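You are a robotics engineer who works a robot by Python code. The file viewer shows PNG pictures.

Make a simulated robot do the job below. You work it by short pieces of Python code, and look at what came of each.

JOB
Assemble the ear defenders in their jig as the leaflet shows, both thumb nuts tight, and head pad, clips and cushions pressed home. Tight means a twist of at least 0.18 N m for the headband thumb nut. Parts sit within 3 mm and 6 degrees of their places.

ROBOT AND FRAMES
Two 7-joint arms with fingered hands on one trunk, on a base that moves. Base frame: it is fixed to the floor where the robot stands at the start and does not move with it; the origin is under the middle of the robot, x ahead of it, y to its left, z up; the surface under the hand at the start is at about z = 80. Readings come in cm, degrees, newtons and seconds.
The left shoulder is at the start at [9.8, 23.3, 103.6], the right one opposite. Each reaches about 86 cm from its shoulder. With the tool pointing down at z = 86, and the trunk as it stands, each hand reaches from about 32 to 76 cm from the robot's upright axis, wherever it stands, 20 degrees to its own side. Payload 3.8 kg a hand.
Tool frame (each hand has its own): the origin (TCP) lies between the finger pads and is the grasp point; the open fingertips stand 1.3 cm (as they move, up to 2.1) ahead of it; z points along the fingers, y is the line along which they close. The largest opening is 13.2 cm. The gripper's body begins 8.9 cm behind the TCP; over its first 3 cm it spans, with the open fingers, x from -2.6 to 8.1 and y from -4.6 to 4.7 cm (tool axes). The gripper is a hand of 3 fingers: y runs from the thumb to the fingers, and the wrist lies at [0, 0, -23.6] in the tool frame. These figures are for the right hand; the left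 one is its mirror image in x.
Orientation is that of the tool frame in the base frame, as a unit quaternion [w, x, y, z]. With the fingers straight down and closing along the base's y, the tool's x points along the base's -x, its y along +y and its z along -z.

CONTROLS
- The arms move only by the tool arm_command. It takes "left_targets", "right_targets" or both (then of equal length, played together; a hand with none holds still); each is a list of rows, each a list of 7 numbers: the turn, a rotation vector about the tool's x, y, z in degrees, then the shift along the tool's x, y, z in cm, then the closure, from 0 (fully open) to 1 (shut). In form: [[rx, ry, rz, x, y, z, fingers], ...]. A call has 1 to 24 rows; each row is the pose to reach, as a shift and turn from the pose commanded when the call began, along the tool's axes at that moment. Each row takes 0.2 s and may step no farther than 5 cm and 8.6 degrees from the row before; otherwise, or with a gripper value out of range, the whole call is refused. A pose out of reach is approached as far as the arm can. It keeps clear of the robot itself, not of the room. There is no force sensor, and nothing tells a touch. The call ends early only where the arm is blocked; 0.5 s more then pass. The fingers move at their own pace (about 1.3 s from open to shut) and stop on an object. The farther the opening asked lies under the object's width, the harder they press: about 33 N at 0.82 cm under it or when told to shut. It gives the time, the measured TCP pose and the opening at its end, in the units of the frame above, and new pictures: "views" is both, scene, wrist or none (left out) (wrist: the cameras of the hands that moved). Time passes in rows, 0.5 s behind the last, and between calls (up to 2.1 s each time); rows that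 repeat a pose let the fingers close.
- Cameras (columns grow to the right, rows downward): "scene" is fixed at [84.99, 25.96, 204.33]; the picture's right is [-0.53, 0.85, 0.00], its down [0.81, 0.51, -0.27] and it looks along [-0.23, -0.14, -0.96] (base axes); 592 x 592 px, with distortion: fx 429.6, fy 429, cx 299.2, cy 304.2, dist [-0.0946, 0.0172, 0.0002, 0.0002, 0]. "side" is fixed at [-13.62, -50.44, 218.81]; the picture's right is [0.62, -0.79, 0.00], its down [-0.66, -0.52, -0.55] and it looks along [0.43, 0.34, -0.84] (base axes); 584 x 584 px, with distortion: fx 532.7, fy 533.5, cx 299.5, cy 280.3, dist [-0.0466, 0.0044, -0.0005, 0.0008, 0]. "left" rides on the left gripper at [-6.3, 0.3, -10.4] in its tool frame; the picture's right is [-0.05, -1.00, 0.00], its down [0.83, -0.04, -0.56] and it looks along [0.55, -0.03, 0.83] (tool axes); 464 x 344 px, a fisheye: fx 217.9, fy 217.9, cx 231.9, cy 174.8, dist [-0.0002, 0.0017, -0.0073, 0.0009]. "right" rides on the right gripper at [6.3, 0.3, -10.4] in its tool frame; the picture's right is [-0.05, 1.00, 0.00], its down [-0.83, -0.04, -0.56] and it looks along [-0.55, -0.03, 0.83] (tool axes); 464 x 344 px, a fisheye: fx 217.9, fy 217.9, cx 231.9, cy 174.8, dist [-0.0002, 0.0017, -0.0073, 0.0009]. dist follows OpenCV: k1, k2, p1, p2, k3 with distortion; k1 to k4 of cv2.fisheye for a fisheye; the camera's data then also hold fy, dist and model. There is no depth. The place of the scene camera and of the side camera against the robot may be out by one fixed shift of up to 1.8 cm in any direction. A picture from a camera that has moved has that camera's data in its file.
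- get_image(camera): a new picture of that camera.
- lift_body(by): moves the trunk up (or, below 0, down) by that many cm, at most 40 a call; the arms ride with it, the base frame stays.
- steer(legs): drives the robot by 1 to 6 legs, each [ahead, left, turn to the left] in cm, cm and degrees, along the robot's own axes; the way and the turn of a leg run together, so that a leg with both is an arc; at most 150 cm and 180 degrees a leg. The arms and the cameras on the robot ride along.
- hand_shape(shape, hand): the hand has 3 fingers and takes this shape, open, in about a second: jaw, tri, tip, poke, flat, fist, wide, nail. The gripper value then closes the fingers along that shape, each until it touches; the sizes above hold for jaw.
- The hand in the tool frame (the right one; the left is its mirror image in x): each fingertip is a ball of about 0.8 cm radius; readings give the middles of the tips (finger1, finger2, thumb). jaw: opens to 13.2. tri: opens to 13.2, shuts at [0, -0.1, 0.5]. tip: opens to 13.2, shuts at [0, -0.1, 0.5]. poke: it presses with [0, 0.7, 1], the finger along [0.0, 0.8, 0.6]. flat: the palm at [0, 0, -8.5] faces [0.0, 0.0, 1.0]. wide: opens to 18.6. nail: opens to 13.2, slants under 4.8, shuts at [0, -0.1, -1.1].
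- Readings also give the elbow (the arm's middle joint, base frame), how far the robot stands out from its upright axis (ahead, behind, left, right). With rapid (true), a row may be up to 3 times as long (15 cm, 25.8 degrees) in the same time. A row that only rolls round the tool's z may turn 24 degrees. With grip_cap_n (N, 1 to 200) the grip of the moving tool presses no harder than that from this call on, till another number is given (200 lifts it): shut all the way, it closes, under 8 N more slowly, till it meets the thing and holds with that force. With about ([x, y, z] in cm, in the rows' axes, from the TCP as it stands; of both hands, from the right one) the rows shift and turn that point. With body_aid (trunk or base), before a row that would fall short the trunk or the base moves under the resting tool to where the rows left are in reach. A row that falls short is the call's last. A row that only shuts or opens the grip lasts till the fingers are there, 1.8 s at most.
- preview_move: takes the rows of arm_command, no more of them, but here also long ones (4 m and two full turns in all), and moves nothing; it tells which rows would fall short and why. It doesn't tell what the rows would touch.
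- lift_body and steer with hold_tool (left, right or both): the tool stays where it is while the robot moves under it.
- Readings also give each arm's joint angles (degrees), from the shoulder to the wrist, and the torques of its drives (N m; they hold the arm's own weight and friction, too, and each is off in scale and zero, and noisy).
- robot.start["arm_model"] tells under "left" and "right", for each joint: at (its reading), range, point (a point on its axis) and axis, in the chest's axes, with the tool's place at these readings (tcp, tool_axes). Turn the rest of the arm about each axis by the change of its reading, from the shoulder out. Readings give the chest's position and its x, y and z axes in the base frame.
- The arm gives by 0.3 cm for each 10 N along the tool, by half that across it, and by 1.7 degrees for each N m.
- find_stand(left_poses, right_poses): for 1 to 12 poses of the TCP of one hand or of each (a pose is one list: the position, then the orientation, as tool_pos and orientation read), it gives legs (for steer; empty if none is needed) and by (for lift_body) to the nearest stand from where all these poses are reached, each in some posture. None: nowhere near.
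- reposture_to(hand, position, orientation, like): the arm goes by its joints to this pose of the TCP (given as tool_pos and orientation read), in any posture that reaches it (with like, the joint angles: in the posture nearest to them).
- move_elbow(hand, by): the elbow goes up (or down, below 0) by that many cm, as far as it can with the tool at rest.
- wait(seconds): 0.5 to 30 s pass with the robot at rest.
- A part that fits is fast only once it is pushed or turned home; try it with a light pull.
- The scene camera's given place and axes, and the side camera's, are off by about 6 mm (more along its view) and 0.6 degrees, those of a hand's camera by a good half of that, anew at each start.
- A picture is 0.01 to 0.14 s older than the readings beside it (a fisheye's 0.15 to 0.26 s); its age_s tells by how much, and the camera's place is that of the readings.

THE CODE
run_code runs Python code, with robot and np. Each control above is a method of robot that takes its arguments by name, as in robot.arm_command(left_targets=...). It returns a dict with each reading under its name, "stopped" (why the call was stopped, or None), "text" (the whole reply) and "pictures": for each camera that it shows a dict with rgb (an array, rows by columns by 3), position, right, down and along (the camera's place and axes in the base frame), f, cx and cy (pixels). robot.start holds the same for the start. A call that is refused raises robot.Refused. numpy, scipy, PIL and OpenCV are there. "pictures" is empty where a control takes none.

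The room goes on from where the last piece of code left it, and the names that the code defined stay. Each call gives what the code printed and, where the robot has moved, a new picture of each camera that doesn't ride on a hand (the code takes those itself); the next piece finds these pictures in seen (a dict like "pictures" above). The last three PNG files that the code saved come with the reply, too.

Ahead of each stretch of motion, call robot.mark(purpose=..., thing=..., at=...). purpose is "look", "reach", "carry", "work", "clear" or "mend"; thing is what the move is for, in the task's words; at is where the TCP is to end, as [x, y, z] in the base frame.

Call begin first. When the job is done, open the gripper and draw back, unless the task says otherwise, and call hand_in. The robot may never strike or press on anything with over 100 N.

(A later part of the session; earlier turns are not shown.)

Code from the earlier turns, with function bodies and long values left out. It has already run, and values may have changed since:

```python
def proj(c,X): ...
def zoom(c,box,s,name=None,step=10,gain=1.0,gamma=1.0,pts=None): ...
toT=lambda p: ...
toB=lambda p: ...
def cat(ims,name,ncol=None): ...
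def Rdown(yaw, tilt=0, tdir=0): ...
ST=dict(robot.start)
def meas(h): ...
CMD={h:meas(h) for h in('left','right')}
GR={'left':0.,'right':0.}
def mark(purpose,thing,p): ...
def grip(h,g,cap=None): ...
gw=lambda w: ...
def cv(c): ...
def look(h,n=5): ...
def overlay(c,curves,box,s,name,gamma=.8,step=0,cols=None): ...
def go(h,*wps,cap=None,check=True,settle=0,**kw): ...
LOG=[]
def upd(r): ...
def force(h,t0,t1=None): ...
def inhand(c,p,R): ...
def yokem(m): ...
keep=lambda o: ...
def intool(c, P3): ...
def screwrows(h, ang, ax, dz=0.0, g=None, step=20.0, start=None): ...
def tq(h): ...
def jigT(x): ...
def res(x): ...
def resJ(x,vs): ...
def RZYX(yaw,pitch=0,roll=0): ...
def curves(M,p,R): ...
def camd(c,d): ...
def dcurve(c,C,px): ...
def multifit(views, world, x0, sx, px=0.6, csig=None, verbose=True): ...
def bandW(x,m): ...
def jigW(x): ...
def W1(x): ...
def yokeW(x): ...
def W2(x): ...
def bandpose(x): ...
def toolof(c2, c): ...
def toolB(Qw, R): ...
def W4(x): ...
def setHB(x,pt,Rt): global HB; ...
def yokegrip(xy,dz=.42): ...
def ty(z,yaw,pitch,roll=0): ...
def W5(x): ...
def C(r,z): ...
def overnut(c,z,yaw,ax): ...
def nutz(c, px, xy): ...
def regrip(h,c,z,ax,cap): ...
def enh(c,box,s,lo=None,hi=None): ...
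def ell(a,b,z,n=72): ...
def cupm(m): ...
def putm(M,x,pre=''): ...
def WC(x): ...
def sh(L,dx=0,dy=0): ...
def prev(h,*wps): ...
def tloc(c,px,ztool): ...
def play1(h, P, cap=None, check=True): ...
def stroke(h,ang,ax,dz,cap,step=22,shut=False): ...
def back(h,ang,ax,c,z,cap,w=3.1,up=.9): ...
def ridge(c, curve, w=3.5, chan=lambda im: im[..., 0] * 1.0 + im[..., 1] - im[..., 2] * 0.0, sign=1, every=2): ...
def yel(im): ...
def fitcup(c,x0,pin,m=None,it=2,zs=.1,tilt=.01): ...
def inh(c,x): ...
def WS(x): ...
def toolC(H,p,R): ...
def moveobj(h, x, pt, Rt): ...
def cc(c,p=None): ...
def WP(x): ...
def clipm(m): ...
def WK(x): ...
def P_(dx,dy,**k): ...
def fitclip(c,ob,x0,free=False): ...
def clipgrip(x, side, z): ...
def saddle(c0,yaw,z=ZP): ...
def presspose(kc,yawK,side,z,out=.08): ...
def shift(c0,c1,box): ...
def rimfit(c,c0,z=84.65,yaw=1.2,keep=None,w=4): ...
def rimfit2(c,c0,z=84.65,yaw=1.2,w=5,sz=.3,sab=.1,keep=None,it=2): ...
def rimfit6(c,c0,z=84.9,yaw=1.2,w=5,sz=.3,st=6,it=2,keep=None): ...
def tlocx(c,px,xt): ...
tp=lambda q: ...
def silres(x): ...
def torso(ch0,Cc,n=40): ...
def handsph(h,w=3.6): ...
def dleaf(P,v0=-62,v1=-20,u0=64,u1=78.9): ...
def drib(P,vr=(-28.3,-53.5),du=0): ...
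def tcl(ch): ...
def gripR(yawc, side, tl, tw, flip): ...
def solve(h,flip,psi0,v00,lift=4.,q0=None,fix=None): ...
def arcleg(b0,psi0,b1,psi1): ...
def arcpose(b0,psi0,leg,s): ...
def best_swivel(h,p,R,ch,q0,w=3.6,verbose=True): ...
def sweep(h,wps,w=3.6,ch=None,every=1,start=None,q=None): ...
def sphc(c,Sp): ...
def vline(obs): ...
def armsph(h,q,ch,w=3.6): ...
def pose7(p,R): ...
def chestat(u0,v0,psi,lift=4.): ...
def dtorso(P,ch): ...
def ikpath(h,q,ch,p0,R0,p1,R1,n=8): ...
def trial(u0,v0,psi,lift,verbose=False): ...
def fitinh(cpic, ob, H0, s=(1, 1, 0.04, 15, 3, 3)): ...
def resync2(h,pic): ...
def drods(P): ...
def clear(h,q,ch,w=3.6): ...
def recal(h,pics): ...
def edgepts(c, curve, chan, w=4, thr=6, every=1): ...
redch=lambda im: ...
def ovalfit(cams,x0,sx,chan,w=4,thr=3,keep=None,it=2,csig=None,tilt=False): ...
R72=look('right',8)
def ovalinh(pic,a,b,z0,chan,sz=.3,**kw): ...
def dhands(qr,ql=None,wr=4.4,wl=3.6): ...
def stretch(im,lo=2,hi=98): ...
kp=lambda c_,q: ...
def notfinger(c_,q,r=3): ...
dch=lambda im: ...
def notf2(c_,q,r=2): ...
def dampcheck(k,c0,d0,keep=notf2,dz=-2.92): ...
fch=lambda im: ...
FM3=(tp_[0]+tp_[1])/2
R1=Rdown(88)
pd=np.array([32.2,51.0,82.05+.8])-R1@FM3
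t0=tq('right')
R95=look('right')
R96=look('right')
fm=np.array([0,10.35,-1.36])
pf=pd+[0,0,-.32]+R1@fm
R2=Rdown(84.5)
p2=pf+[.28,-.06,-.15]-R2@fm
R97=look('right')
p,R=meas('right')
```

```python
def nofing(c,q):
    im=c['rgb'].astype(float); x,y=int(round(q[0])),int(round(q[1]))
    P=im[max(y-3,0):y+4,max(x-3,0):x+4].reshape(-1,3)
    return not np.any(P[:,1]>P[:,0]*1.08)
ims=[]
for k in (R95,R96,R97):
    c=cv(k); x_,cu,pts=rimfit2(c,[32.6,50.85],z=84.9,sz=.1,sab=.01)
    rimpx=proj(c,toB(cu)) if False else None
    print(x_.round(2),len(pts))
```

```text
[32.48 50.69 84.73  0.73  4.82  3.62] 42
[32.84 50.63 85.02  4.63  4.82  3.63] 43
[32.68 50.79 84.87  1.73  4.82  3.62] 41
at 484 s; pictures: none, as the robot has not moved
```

```python
mark('clear','damper',[38,47.5,90.5])
go('right',(p2+[0,0,1.0],R2,0.,.8),(p2+[0,0,5.5],R2,0.,3),([38,47.5,90.5],Rdown(10),0.),settle=1)
R98=look('right',8)
x_,xd_,cu,cud=dampcheck(R98,[32.6,50.85],np.array([0,0,1.]))
c=cv(R98); cen=proj(c,x_[:3]); box=np.r_[cen-[80,80],cen+[80,80]].round()
xr,cur=ovalfit([c],np.r_[x_[:2],x_[2]-2.92,x_[3],3.68,2.43],[1,1,.01,6,.001,.001],redch,w=4,thr=5); print((xr[:4]-x_[:4]).round(2))
cat([overlay(c,[cu,cud,cur],box,4,None,gamma=.6),zoom(c,box,4,None,step=0,gamma=.6)],'a.png')
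```

```text
right p [37.88 47.43 90.41] dev [-0.12 -0.07 -0.09] [0.1 0.1 0.3] w 18.56 elb [ 46.  19. 117.] q [95.4, 4.5, -78.0, 68.0, 87.4, -84.2, 11.4]
oval [32.43 50.73 81.88  5.47  3.68  2.43] [62]
cup [32.41 50.77 84.81  1.57] rel [ 0.02 -0.04 -2.93  3.9 ]
oval [32.46 50.73 81.89  5.11  3.68  2.43] [69]
[ 0.05 -0.04 -2.92  3.54]
at 488 s; pictures: scene, side, a.png
```

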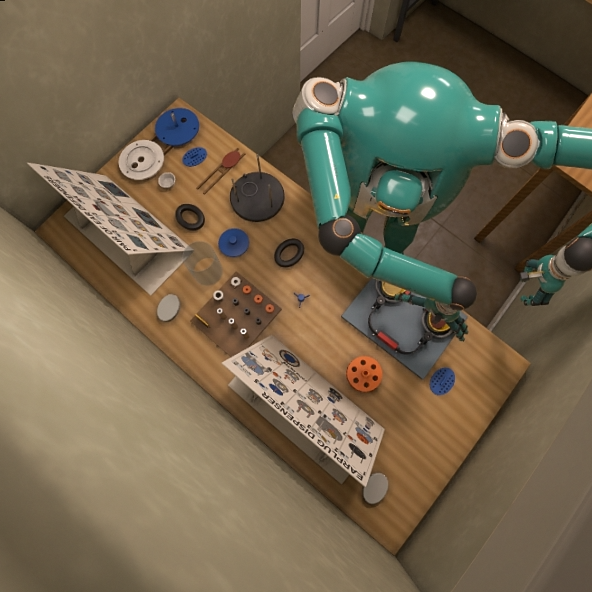

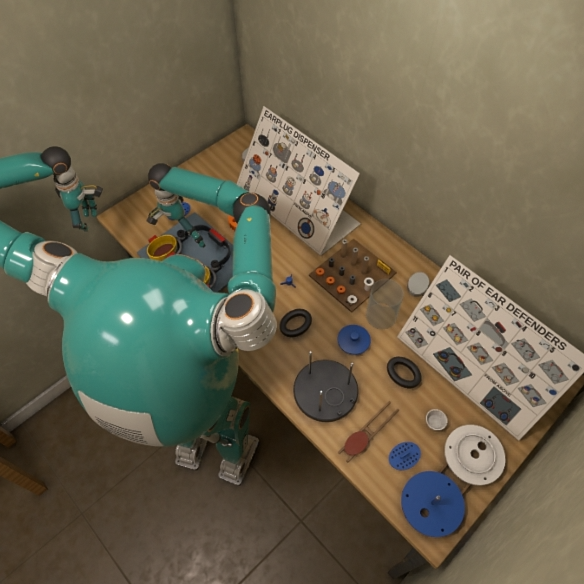

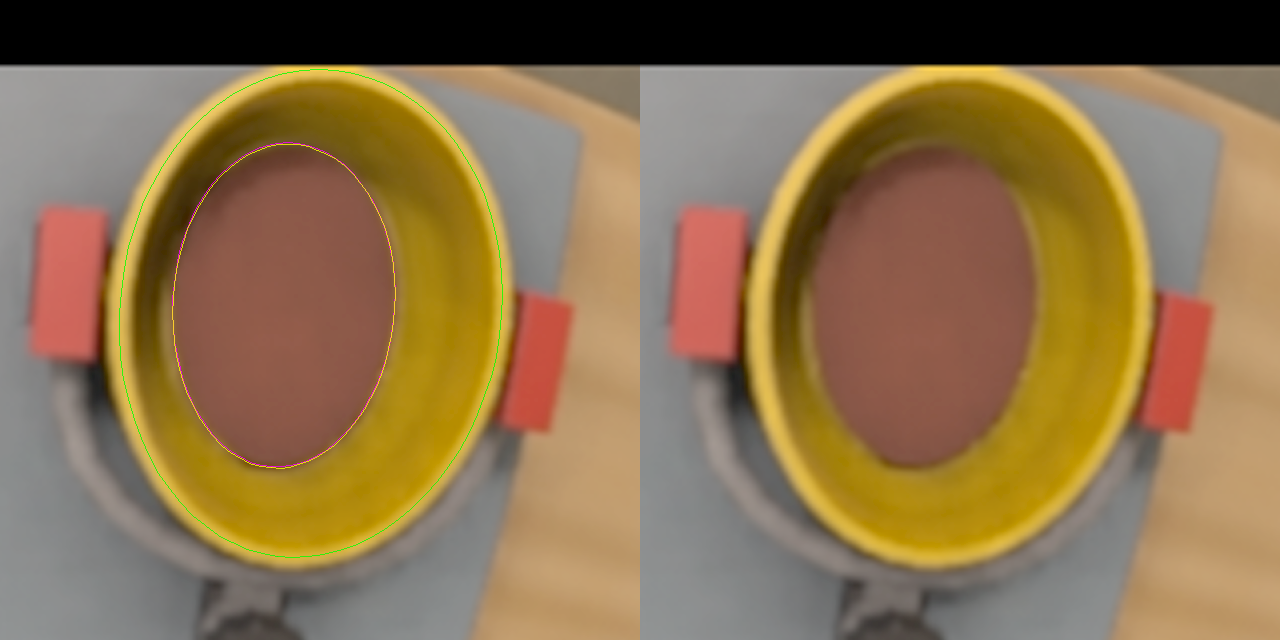

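```python
mark('reach','damper',[32.8,-33.1,81.65])
upd(robot.hand_shape(shape='jaw',hand='right')); GR['right']=0.
R0_=Rdown(0)
wps=[([47,25,91.5],Rdown(5),gw(9)),([54,-5,92],R0_,gw(6.4)),([51,-30,91],R0_,gw(6.4)),([43,-33,86],R0_,gw(6.4)),([35,-33.1,84.5],R0_,gw(6.4))]
sweep('right',wps,w=6.4,every=3)
print(prev('right',*wps))
```

```text
[38.9 45.5 90.6] [ 94.   9. -78.  74.  87. -84.  13.] 0.0 el [ 48.  17. 117.] {'leaf1': 44.3, 'leaf2': 29.4, 'rods': 23.0, 'wall': 38.8, 'side': 29.1, 'torso': 19.2}
[43.6 34.7 91.2] [ 90.  30. -78. 100.  86. -84.  19.] 0.0 el [ 54.   7. 118.] {'leaf1': 33.3, 'leaf2': 25.2, 'rods': 21.5, 'wall': 32.4, 'side': 40.0, 'torso': 15.3}
[47.4 23.6 91.5] [ 85.  51. -78. 118.  86. -83.  19.] 0.0 el [ 57.  -5. 119.] {'leaf1': 24.9, 'leaf2': 21.7, 'rods': 20.2, 'wall': 30.0, 'side': 51.1, 'torso': 13.8}
[51.  12.2 91.8] [ 79.  73. -77. 129.  87. -79.   9.] 0.0 el [ 54. -17. 122.] {'leaf1': 22.5, 'leaf2': 18.7, 'rods': 18.2, 'wall': 31.9, 'side': 45.3, 'torso': 15.6}
[53.6  0.6 92. ] [ 73.  96. -78. 133.  89. -71.  -8.] 0.0 el [ 47. -27. 125.] {'leaf1': 20.9, 'leaf2': 19.8, 'rods': 9.2, 'wall': 35.7, 'side': 35.2, 'torso': 19.7}
[ 53.8 -11.6  91.9] [ 67. 117. -84. 132.  93. -60. -31.] 0.0 el [ 38. -32. 130.] {'leaf1': 12.4, 'leaf2': 27.5, 'rods': 7.0, 'wall': 35.5, 'side': 29.6, 'torso': 24.6}
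[ 52.5 -24.8  91.5] [ 64. 132. -96. 124. 102. -51. -61.] 0.0 el [ 30. -34. 133.] {'leaf1': 5.8, 'leaf2': 38.7, 'rods': 6.8, 'wall': 36.9, 'side': 27.1, 'torso': 31.4}
[ 48.2 -31.8  89. ] [  63.  137. -109.  120.  105.  -43.  -76.] 0.0 el [ 27. -34. 134.] {'leaf1': 5.8, 'leaf2': 46.0, 'rods': 4.9, 'wall': 41.1, 'side': 26.4, 'torso': 33.7}
[ 36.9 -33.1  84.6] [  58.  142. -127.  129.   91.  -23.  -75.] 0.0 el [ 25. -33. 136.] {'leaf1': 6.3, 'leaf2': 51.7, 'rods': 5.7, 'wall': 52.5, 'side': 26.6, 'torso': 27.8}
every row is in reach
at 488 s; pictures: scene, side
```

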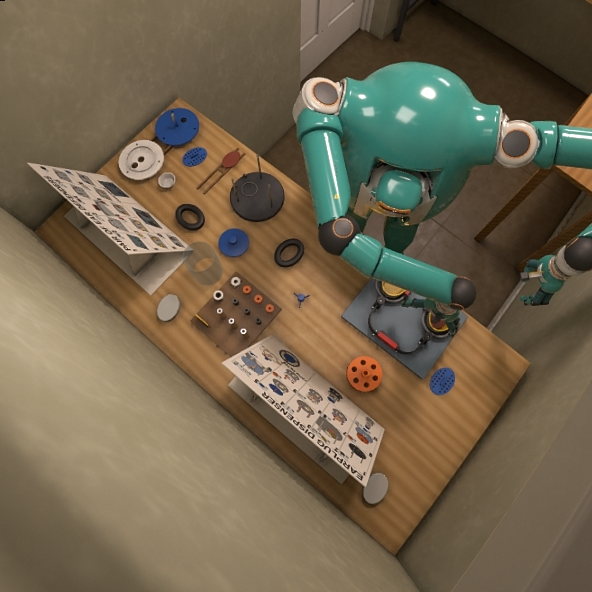

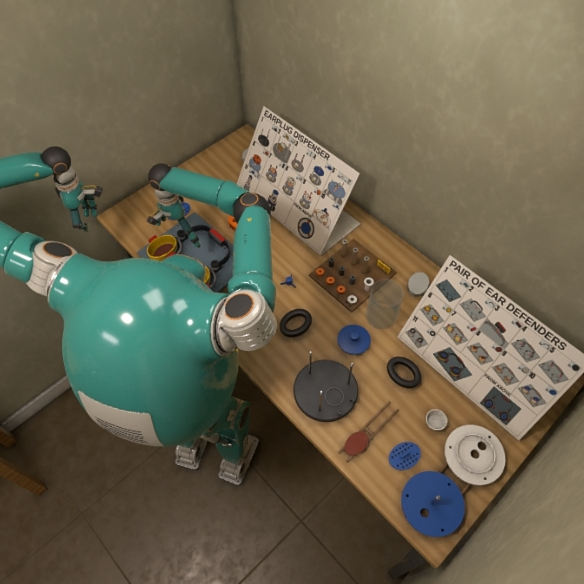

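```python
wps[-1]=([33.2,-33.1,84.3],R0_,gw(6.4))
go('right',*wps,settle=1)
R99=look('right',6); c=cv(R99)
xd2,cu=ovalfit([c],np.r_[32.8,-33.1,81.2,0,3.68,2.43],[1,1,.3,10,.001,.001],redch,w=6,thr=4,keep=notf2)
overlay(c,[cu],np.array([60,20,404,344]),3,'a.png',gamma=.8)
print(R99['tool'][0],R99['cmd'][0],R99['read'][0])
```

```text
right p [ 32.86 -33.05  84.88] dev [-0.34  0.05  0.58] [-0.  -0.1  0. ] w 6.41 elb [ 28. -32. 138.] q [39.0, 138.4, -123.0, 132.8, 88.5, -8.0, -72.2]
oval [ 32.7  -33.27  81.21  -0.35   3.68   2.43] [72]
[ 32.85748866 -33.13662699  84.85958133] [ 33.2 -33.1  84.3] [ 32.86071927 -33.05015173  84.88      ]
at 496 s; pictures: scene, side, a.png
```

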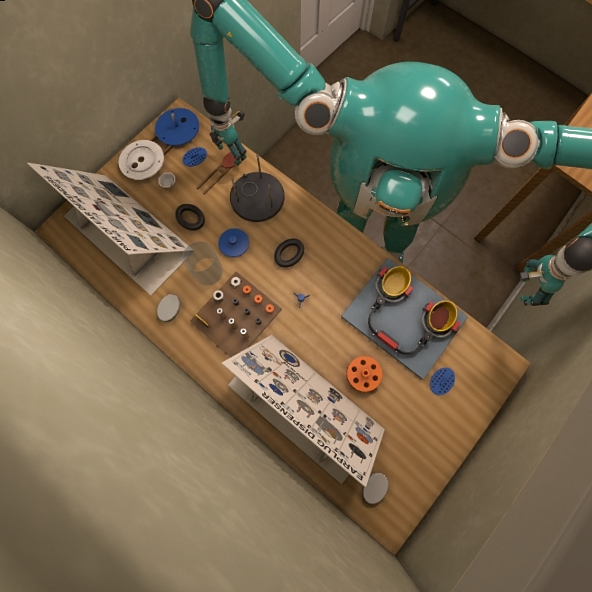

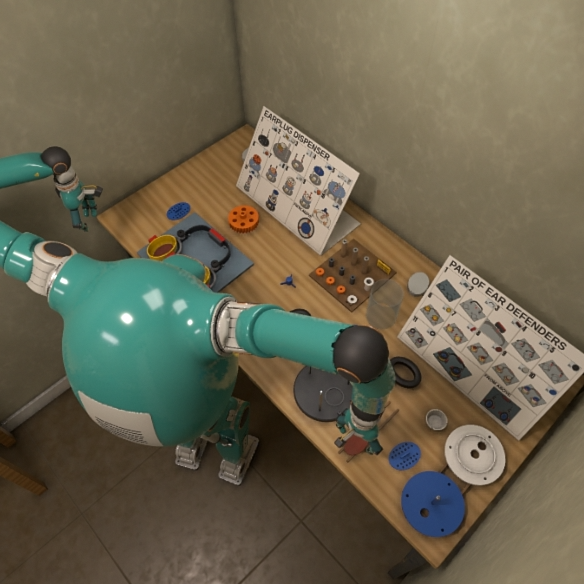

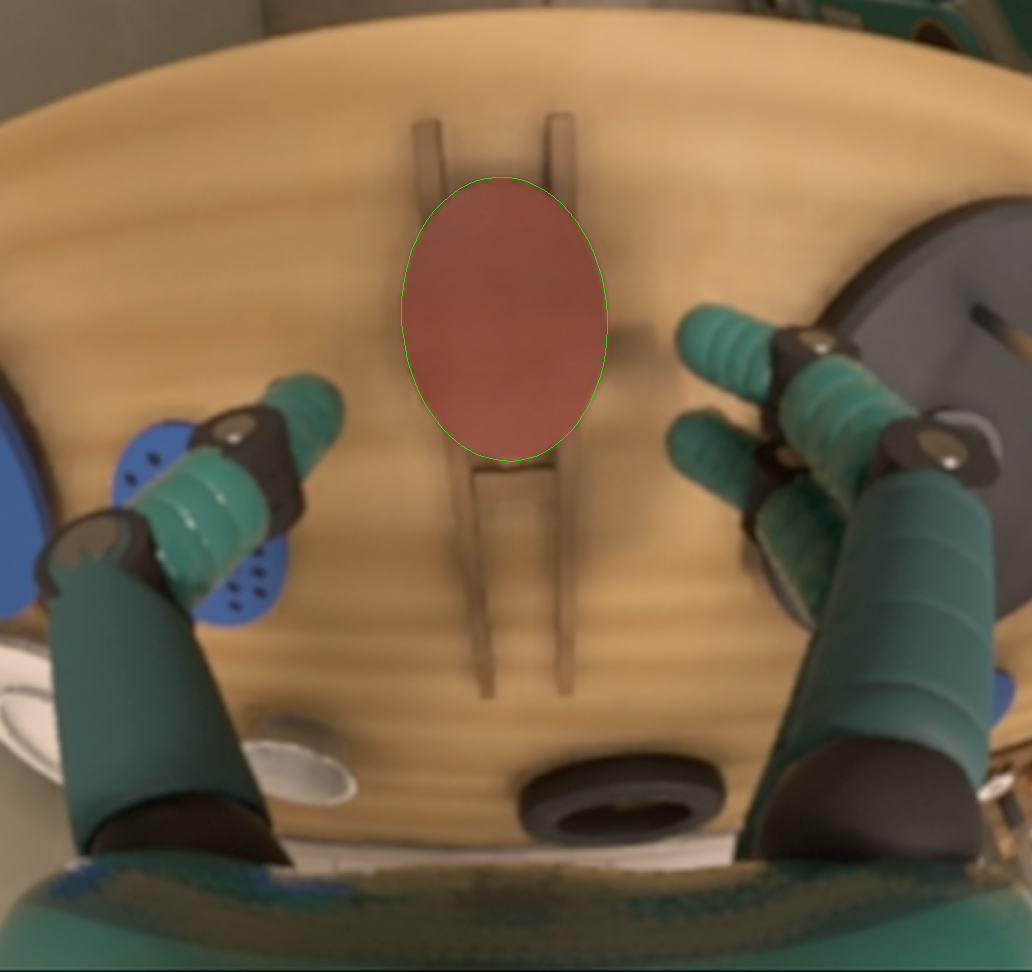

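```python
for r in LOG:
    p=toT(r['right_tool_pos'])
    if p[1]<-28 and p[2]<88 and r['t']>400: print(r['t'],p.round(2),r['right_gripper_width'],r['right_joint angles'],r['chest position'])
for n in range(68,80):
    k=globals().get('R%d'%n)
    if isinstance(k,dict) and 'cmd' in k: print(n,k['cmd'][0].round(2),(k['tool'][0]-k['cmd'][0]).round(2),(k['read'][0]-k['cmd'][0]).round(2))
```

```text
430.9 [ 42.88 -33.08  85.61] 6.38 [60.3, 137.6, -119.2, 123.2, 99.3, -30.8, -76.7] [10.79, 12.08, 118.44]
431.4 [ 42.88 -33.09  85.6 ] 6.38 [60.3, 137.6, -119.2, 123.2, 99.3, -30.8, -76.7] [10.8, 12.08, 118.44]
432.7 [ 42.75 -32.91  81.87] 6.38 [59.0, 130.0, -124.1, 120.7, 94.5, -22.9, -70.1] [10.8, 12.08, 118.44]
433.8 [ 42.66 -33.16  81.67] 6.38 [58.9, 129.9, -124.4, 120.6, 94.6, -22.5, -70.4] [10.81, 12.07, 118.44]
434.7 [ 42.66 -33.18  81.68] 4.38 [58.9, 129.9, -124.5, 120.6, 94.6, -22.5, -70.4] [10.81, 12.07, 118.44]
436.6 [ 43.68 -33.1   85.63] 4.32 [60.0, 136.5, -118.0, 121.6, 102.1, -31.6, -78.0] [10.81, 12.07, 118.44]
494.6 [ 42.18 -33.02  86.4 ] 6.41 [57.9, 139.0, -117.2, 124.6, 100.5, -30.9, -77.7] [10.77, 12.19, 118.46]
496.1 [ 32.86 -33.05  84.88] 6.41 [39.0, 138.4, -123.0, 132.8, 88.5, -8.0, -72.2] [10.77, 12.18, 118.47]
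68 [30.7  28.89 84.9 ] [-0.03 -0.24  0.69] [ 0.05 -0.02  0.85]
69 [33.26 28.87 84.8 ] [-0.13 -0.32  0.11] [-0.01 -0.04  0.05]
70 [33.26 28.87 85.3 ] [-0.1  -0.15 -0.13] [-0.01  0.04 -0.04]
71 [ 42.92 -33.22  85.46] [-0.05  0.09  0.07] [-0.04  0.13  0.14]
72 [ 42.79 -33.05  81.72] [ 0.03 -0.04  0.06] [-0.04  0.14  0.15]
73 [ 43.73 -33.15  85.62] [ 0.05 -0.04 -0.05] [-0.06  0.05  0.01]
74 [32.47 51.03 87.25] [-0.06 -0.1  -0.09] [-0.03 -0.01 -0.01]
75 [32.27 51.15 86.15] [ 0.17  0.15 -0.19] [ 0.1   0.12 -0.07]
76 [32.27 51.15 86.15] [0.01 0.14 0.05] [0.07 0.27 0.06]
77 [35.9  50.21 90.05] [ 0.09 -0.11  0.01] [-0.09  0.08 -0.01]
78 [32.24 47.   83.08] [0.03 0.07 0.31] [-0.13  0.25  0.31]
79 [32.46 46.89 83.16] [-0.19  0.02  0.25] [-0.28  0.12  0.31]
at 496 s; pictures: none, as the robot has not moved
```

```python
r=go('right',([32.9,-33.25,82.3],R0_,gw(6.4),1.5),settle=1)
print(r['text'][:400])
R100=look('right',6); c=cv(R100)
xd2,cu=ovalfit([c],np.r_[32.8,-33.1,81.2,0,3.68,2.43],[1,1,.05,10,.001,.001],redch,w=6,thr=4,keep=notf2)
overlay(c,[cu],np.array([60,20,404,344]),3,'a.png',gamma=.8)
print(R100['tool'][0],R100['cmd'][0],R100['read'][0])
```

```text
right p [ 32.59 -33.41  82.83] dev [-0.31 -0.16  0.53] [-0.1  0.   0. ] w 6.41 elb [ 28. -33. 136.] q [47.0, 136.1, -130.8, 130.6, 73.7, -8.9, -59.3]
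t: 497.5
left_tool_pos: [26.54, 59.16, 99.78]
left_orientation: [0.007, 0.449, 0.894, 0.003]
left_gripper_width: 3.66
left_shape: tip
left_fingertips: [[-1.23, 2.6, 0.52], [1.21, 2.57, 0.53], [0.03, -2.71, 0.42]]
left_joint angles: [62.5, 109.4, -57.5, 131.0, -76.8, 76.7, -124.9]
left_joint torques: [5.06, 6.61, 6.64, -1.76, -0.08, -0.07, -0.17]
left_elbow: [-2.33, 65.83, 129.31]
right_tool_pos: [
oval [ 32.73 -33.22  81.36  -0.13   3.68   2.43] [65]
[ 32.59949072 -33.39137104  82.9489824 ] [ 32.9  -33.25  82.3 ] [ 32.58925281 -33.4122373   82.83      ]
at 498 s; pictures: scene, side, a.png
```

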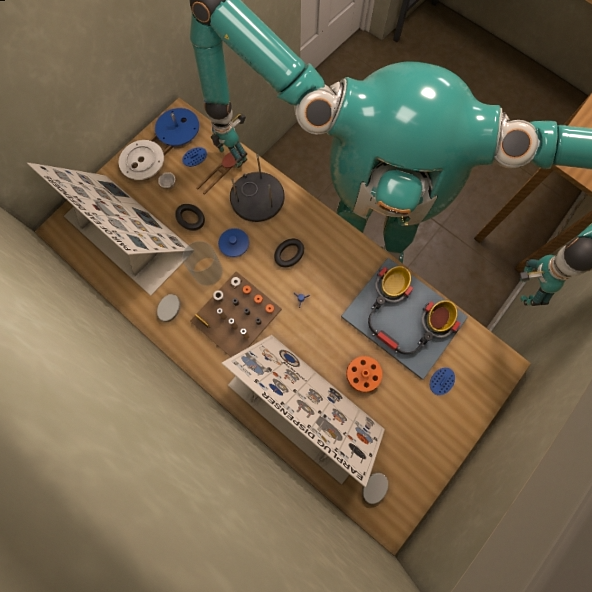

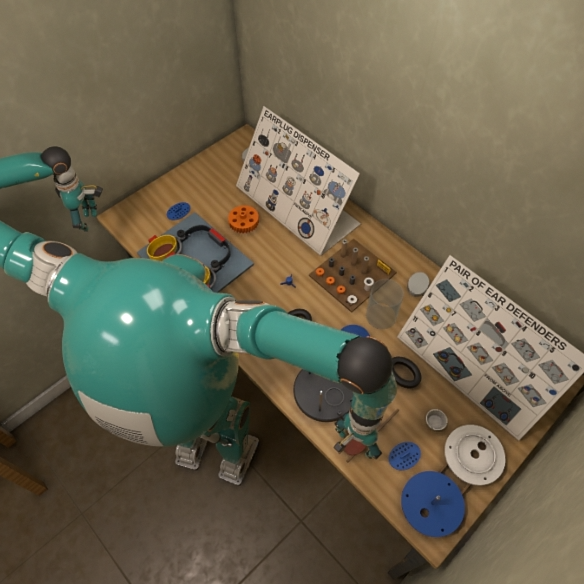

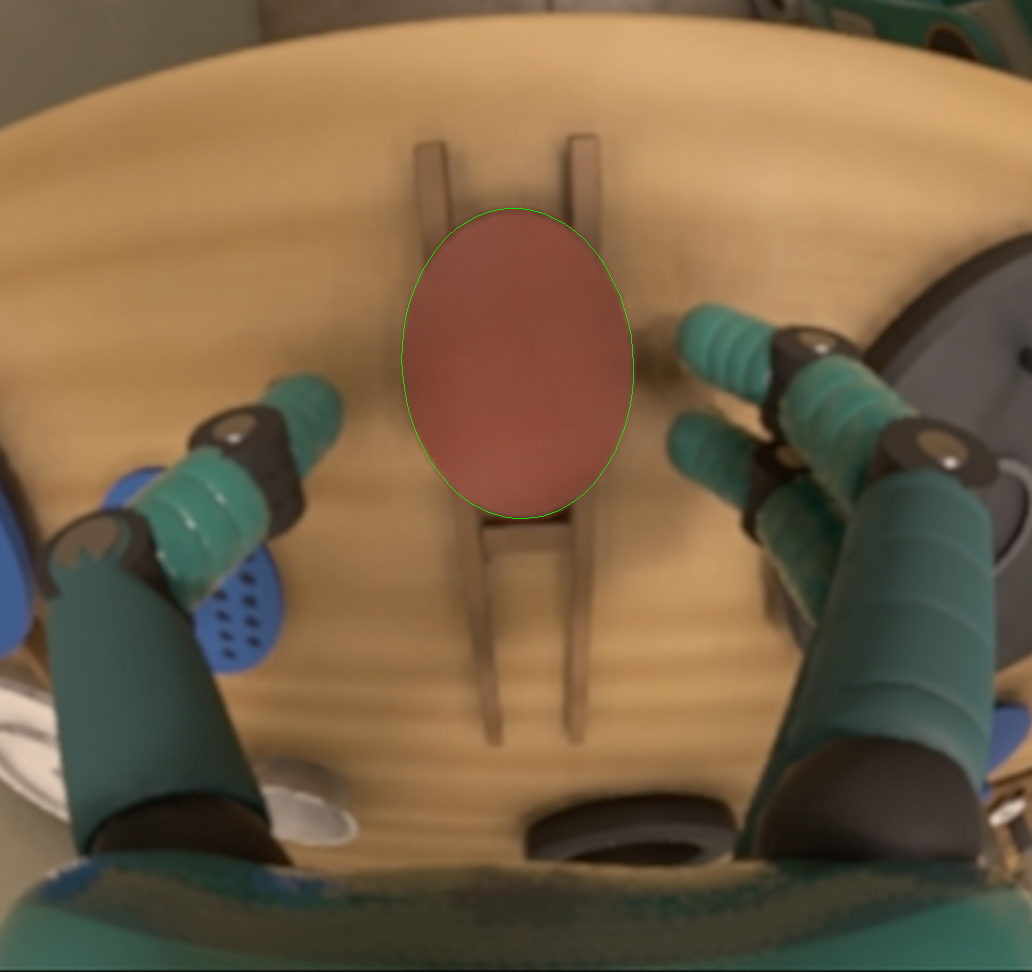

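```python
pg=CMD['right'][0]+[.1,.14,-1.08]
go('right',(pg,R0_,gw(6.4),1.),settle=1)
R101=look('right',6); H,dy=ovalinh(R101,3.68,2.43,.5,redch,keep=notf2)
```

```text
right p [ 32.73 -33.19  81.85] dev [-0.27 -0.08  0.63] [-0.1 -0.1  0. ] w 6.41 elb [ 28. -34. 135.] q [51.4, 135.1, -134.6, 129.8, 66.3, -10.0, -52.3]
oval [ 32.66 -33.28  81.14  -0.21   3.68   2.43] [62]
in hand [-0.01  0.01  0.81] -0.08
at 498 s; pictures: scene, side
```

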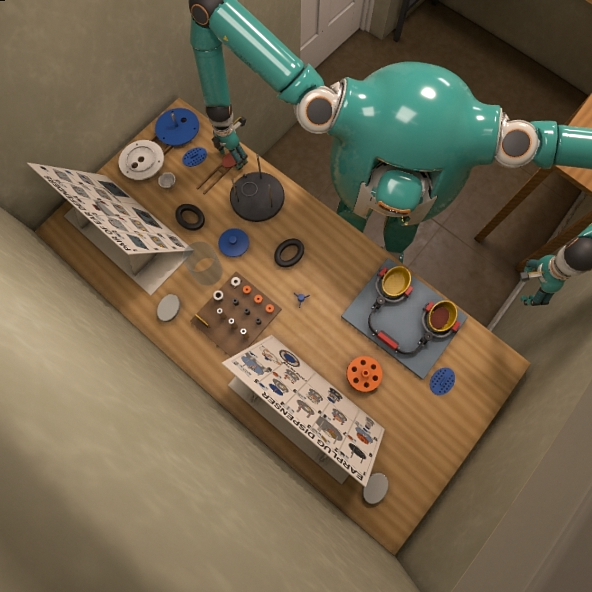

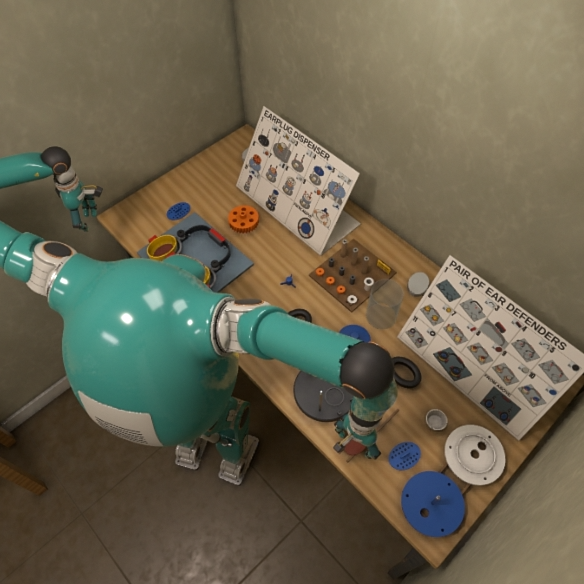

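```python
ovalinh(R72,3.68,2.43,.5,redch,keep=notf2)
pg=pg+[0,0,-.22]
go('right',(pg,R0_,gw(6.4),1.))
grip('right',gw(3.8),7)
R102=look('right',6); H,dy=ovalinh(R102,3.68,2.43,.5,redch,keep=notf2)
zoom(R102,np.array([60,20,404,344]),3,'a.png',step=0,gamma=.8)
```

```text
oval [ 42.73 -33.24  81.25  -0.34   3.68   2.43] [73]
in hand [ 0.08 -0.15  0.53] 0.27
right p [ 32.77 -33.15  81.67] dev [-0.23 -0.04  0.67] [-0.1  0.   0. ] w 6.41 elb [ 29. -33. 135.] q [50.4, 134.0, -134.3, 129.6, 62.3, -9.0, -47.8]
right p [ 32.77 -33.17  81.71] dev [-0.23 -0.06  0.71] [-0.  -0.1  0. ] w 4.32 elb [ 28. -33. 135.] q [50.4, 134.1, -134.2, 129.7, 62.4, -9.0, -47.9]
  tips [[1.25, 2.97, 0.48], [-1.18, 2.98, 0.54], [0.03, -3.04, 0.45]]
oval [ 32.73 -33.15  81.34  -0.2    3.68   2.43] [48]
in hand [-0.04  0.03  0.34] -0.05
at 500 s; pictures: scene, side, a.png
```

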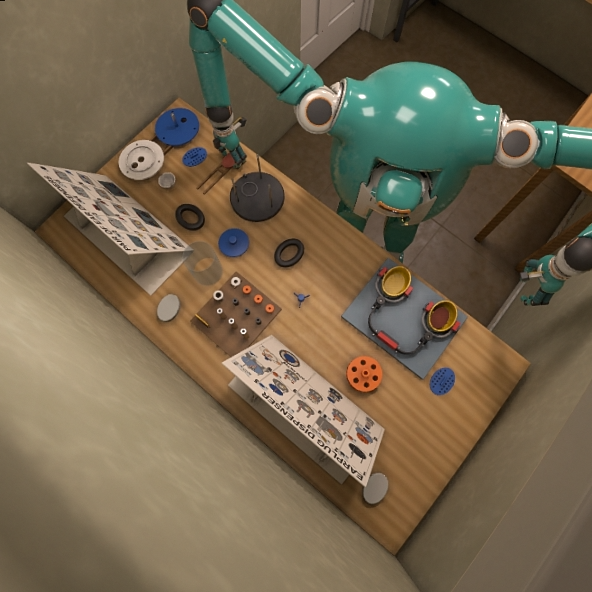

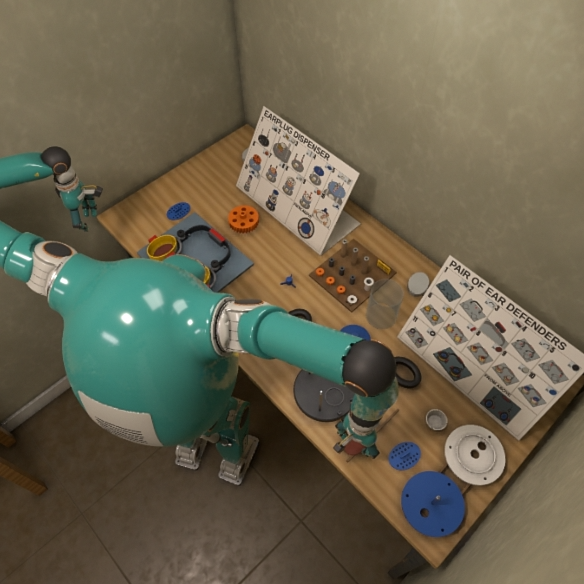

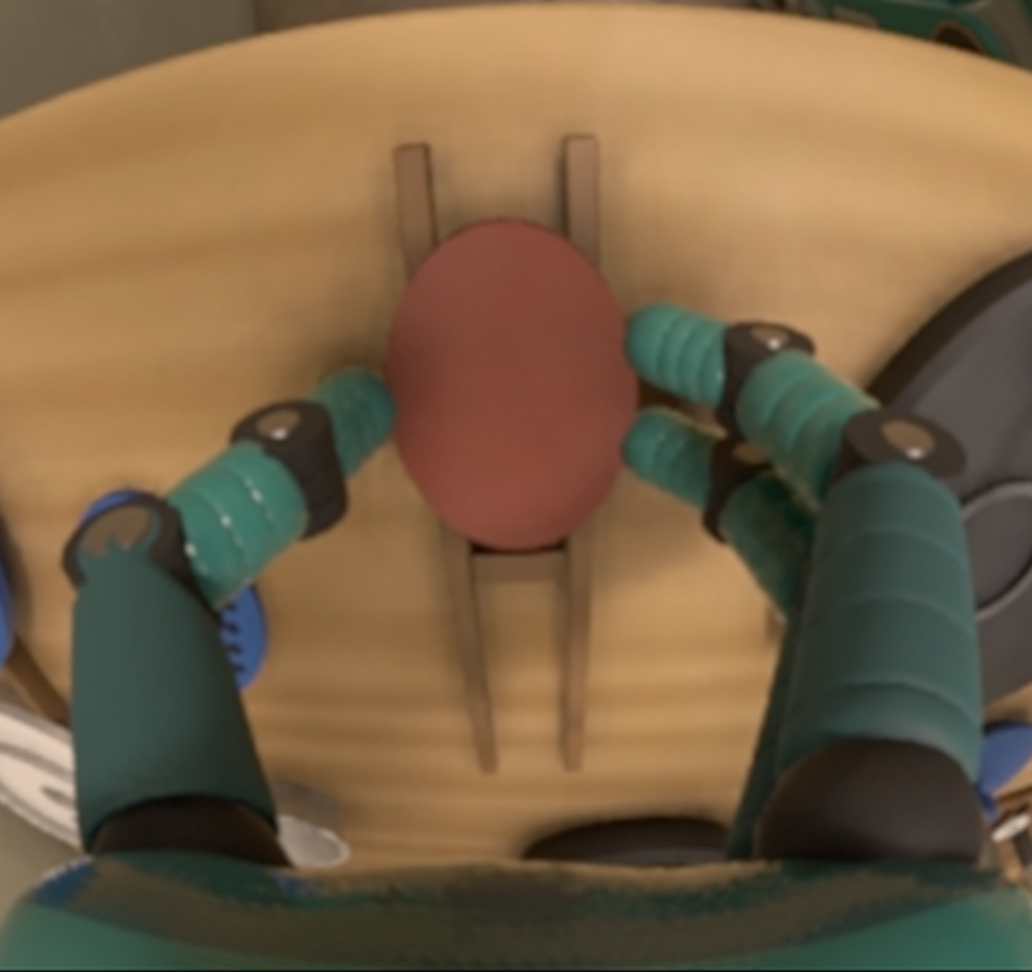

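```python
resync2('right',R102)
p=CMD['right'][0]; g=gw(3.8); R12=Rdown(1.2)
wps=[(p+[0.3,0,2],R0_,g,1.2),([43,-33,86.5],R0_,g,3),([51,-30,91],R0_,g),([54,-5,92],R0_,g),([47,22,91.5],R12,g),([36,32.5,89.5],R12,g),([32.9,34.15,87.5],R12,g,2)]
sweep('right',wps,w=4.4,every=4)
print(prev('right',*wps))
```

```text
[ 32.8 -33.2  82.4] [  45.  134. -130.  130.   66.   -7.  -50.] 0.0 el [ 29. -33. 136.] {'leaf1': 6.4, 'leaf2': 54.2, 'rods': 5.4, 'wall': 56.6, 'side': 27.0, 'torso': 26.5}
[ 40.8 -33.1  85.8] [  47.  137. -113.  126.  104.  -23.  -80.] 0.0 el [ 28. -32. 137.] {'leaf1': 6.3, 'leaf2': 50.1, 'rods': 5.2, 'wall': 48.5, 'side': 27.1, 'torso': 30.3}
[ 51.8 -27.9  91.3] [ 52. 133. -92. 121. 109. -45. -70.] 0.0 el [ 30. -33. 135.] {'leaf1': 5.2, 'leaf2': 42.1, 'rods': 6.2, 'wall': 37.6, 'side': 28.0, 'torso': 33.1}
[ 53.8 -11.3  92. ] [ 57. 116. -74. 132.  94. -60. -30.] 0.0 el [ 38. -32. 130.] {'leaf1': 13.1, 'leaf2': 27.6, 'rods': 6.7, 'wall': 35.5, 'side': 29.9, 'torso': 24.5}
[52.8  5.2 91.9] [ 68.  86. -69. 132.  87. -77.   1.] 0.0 el [ 50. -24. 122.] {'leaf1': 25.0, 'leaf2': 18.6, 'rods': 12.6, 'wall': 35.5, 'side': 38.3, 'torso': 17.9}
[47.8 20.3 91.6] [ 78.  55. -72. 123.  84. -86.  21.] 0.0 el [ 56.  -8. 118.] {'leaf1': 22.3, 'leaf2': 21.2, 'rods': 19.0, 'wall': 30.1, 'side': 53.9, 'torso': 13.4}
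[36.9 31.9 89.8] [ 84.  27. -76. 112.  80. -89.  39.] 0.0 el [ 54.   7. 115.] {'leaf1': 32.7, 'leaf2': 24.6, 'rods': 20.2, 'wall': 33.5, 'side': 43.3, 'torso': 8.7}
every row is in reach
at 500 s; pictures: scene, side
```

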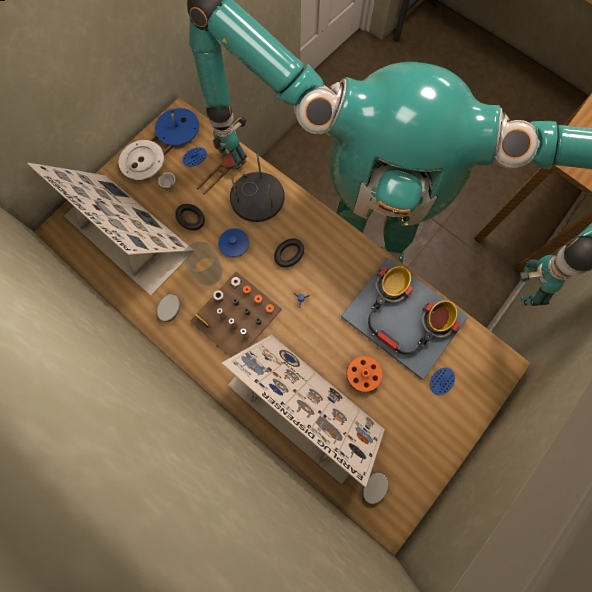

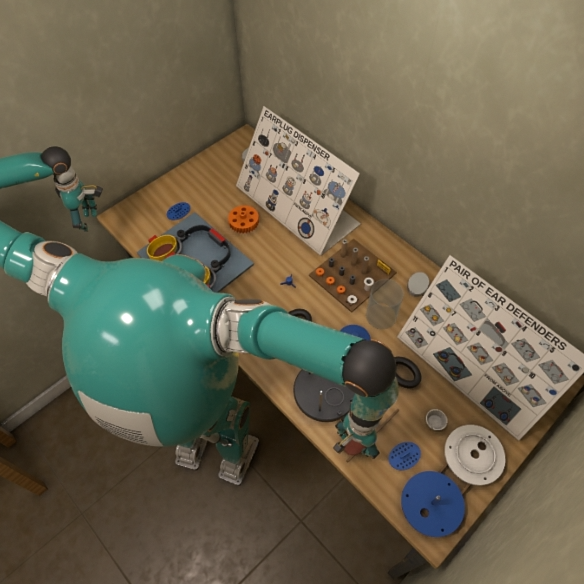

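```python
mark('carry','damper',[32.9,34.15,86.4])
go('right',*wps,settle=1)
R103=look('right',8); H,dy=ovalinh(R103,3.68,2.43,.45,redch,keep=notf2); c=cv(R103)
x_,cu,pts=rimfit2(c,[32.92,34.15],z=84.9,sz=.1,sab=.01); print(x_.round(2),len(pts))
print(R103['tool'][0],R103['cmd'][0],R103['read'][0])
overlay(c,[cu],np.array([100,20,364,264]),4,'a.png',gamma=.8)
```

```text
right p [32.88 34.26 86.86] dev [-0.02  0.11 -0.64] [0.1 0.1 0.3] w 4.28 elb [ 51.  11. 110.] q [78.4, 17.7, -74.4, 107.1, 73.1, -92.8, 41.2]
oval [33.09 34.15 86.35  1.73  3.68  2.43] [46]
in hand [-0.09 -0.02  0.5 ] 0.87
[32.91 34.09 84.9   0.99  4.82  3.62] 23
[32.9983421  34.16990758 86.85581455] [32.9  34.15 87.5 ] [32.88020424 34.26076136 86.86      ]
at 509 s; pictures: scene, side, a.png
```

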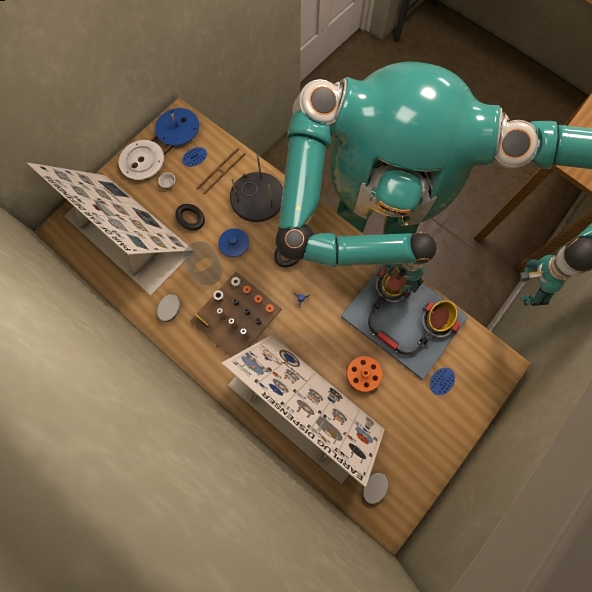

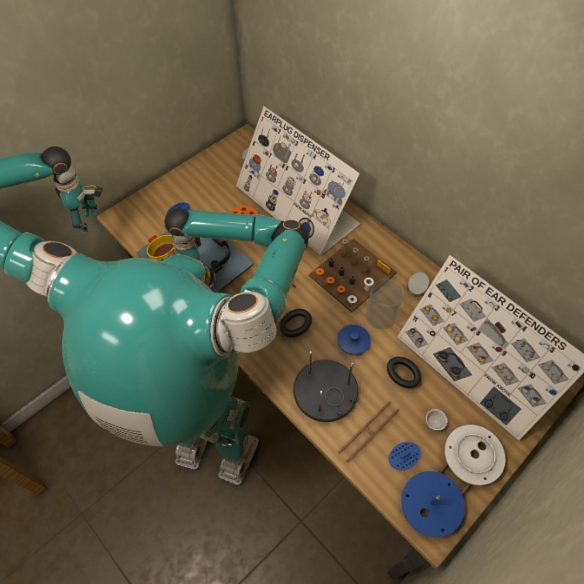

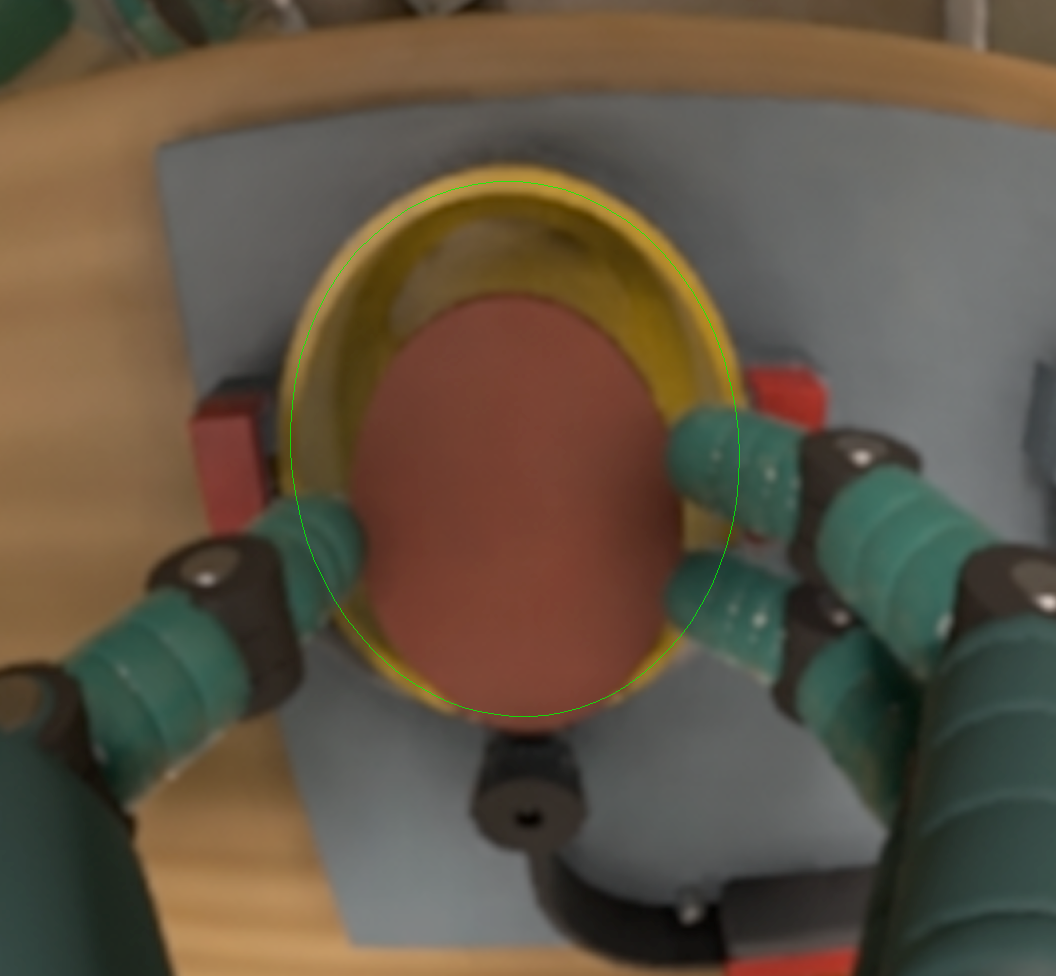

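```python
CMD['right']=(CMD['right'][0]+[0.05,0.06,-.64],CMD['right'][1])
pr=CMD['right'][0]+[-.16,-.06,-.47]; Rr=Rdown(0.7)
go('right',(pr,Rr,g,.5),settle=1)
R104=look('right',8); H,dy=ovalinh(R104,3.68,2.43,.5,redch,sz=.05,keep=notf2); c=cv(R104)
x_,cu,pts=rimfit2(c,[32.92,34.15],z=84.9,sz=.1,sab=.01); print(x_.round(2),len(pts))
print(R104['tool'][0],R104['cmd'][0],R104['read'][0])
overlay(c,[cu],np.array([100,20,364,264]),4,'a.png',gamma=.8)
```

```text
right p [32.81 34.25 86.39] dev [0.02 0.1  0.  ] [ 0.1 -0.  -0.2] w 4.28 elb [ 51.  10. 110.] q [77.9, 17.6, -75.0, 107.3, 72.5, -92.5, 41.4]
oval [32.87 34.09 86.01  2.1   3.68  2.43] [57]
in hand [-0.07 -0.02  0.45] 1.12
[32.83 34.19 84.89  1.51  4.82  3.62] 24
[32.79509449 34.1099801  86.45907546] [32.79 34.15 86.39] [32.81090949 34.25084989 86.39      ]
at 510 s; pictures: scene, side, a.png
```

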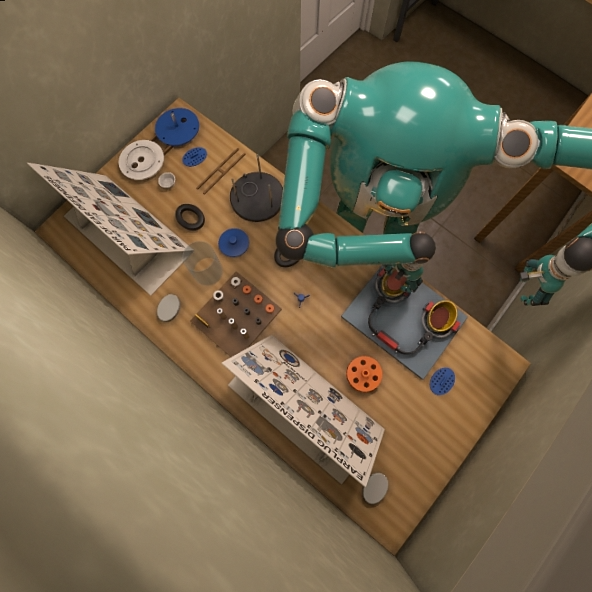

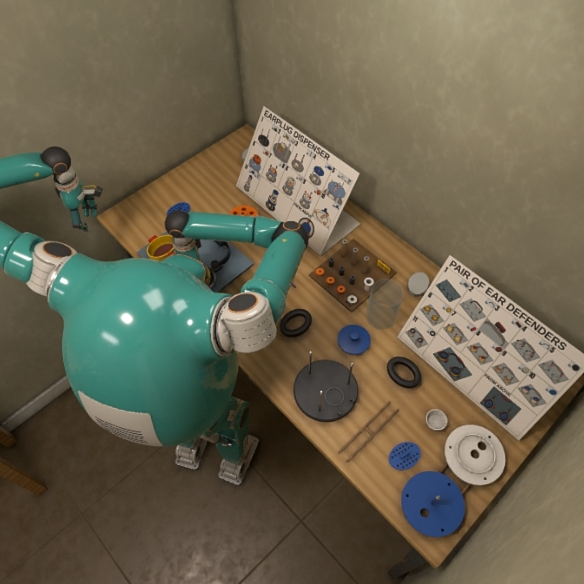

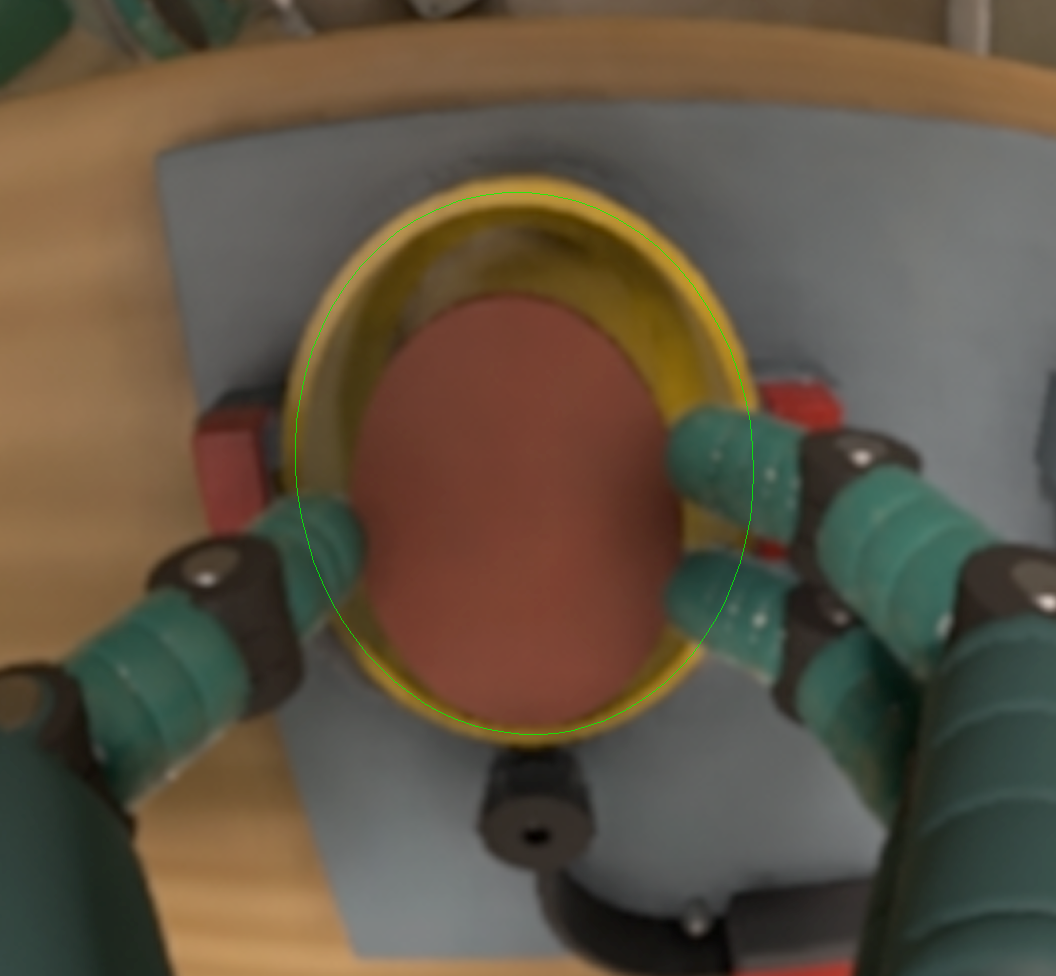

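```python
grip('right',gw(6.0))
R105=look('right',8); c=cv(R105)
x_,xd_,cu,cud=dampcheck(R105,[32.85,34.15],np.array([0,0,0.]))
xr,cur=ovalfit([c],np.r_[x_[:2],x_[2]-2.92,x_[3],3.68,2.43],[1,1,.01,6,.001,.001],redch,w=6,thr=5,keep=notf2); print((xr[:4]-x_[:4]).round(2))
box=np.array([140,40,320,230])
cat([overlay(c,[cu,cud,cur],box,4,None,gamma=.6),zoom(c,box,4,None,step=0,gamma=.6)],'a.png')
```

```text
right p [32.8  34.26 86.4 ] dev [0.01 0.11 0.01] [ 0.1  0.1 -0.2] w 5.92 elb [ 51.  10. 110.] q [77.9, 17.6, -75.0, 107.3, 72.5, -92.5, 41.4]
  tips [[1.25, 3.83, 0.44], [-1.19, 3.67, 0.48], [-0.03, -3.97, 0.44]]
oval [32.96 34.09 81.99  0.65  3.68  2.43] [66]
cup [32.86 34.17 84.95  0.94] rel [ 0.11 -0.08 -2.96 -0.29]
oval [32.94 34.1  82.02  0.93  3.68  2.43] [65]
[ 0.08 -0.07 -2.93 -0.01]
at 511 s; pictures: scene, side, a.png
```

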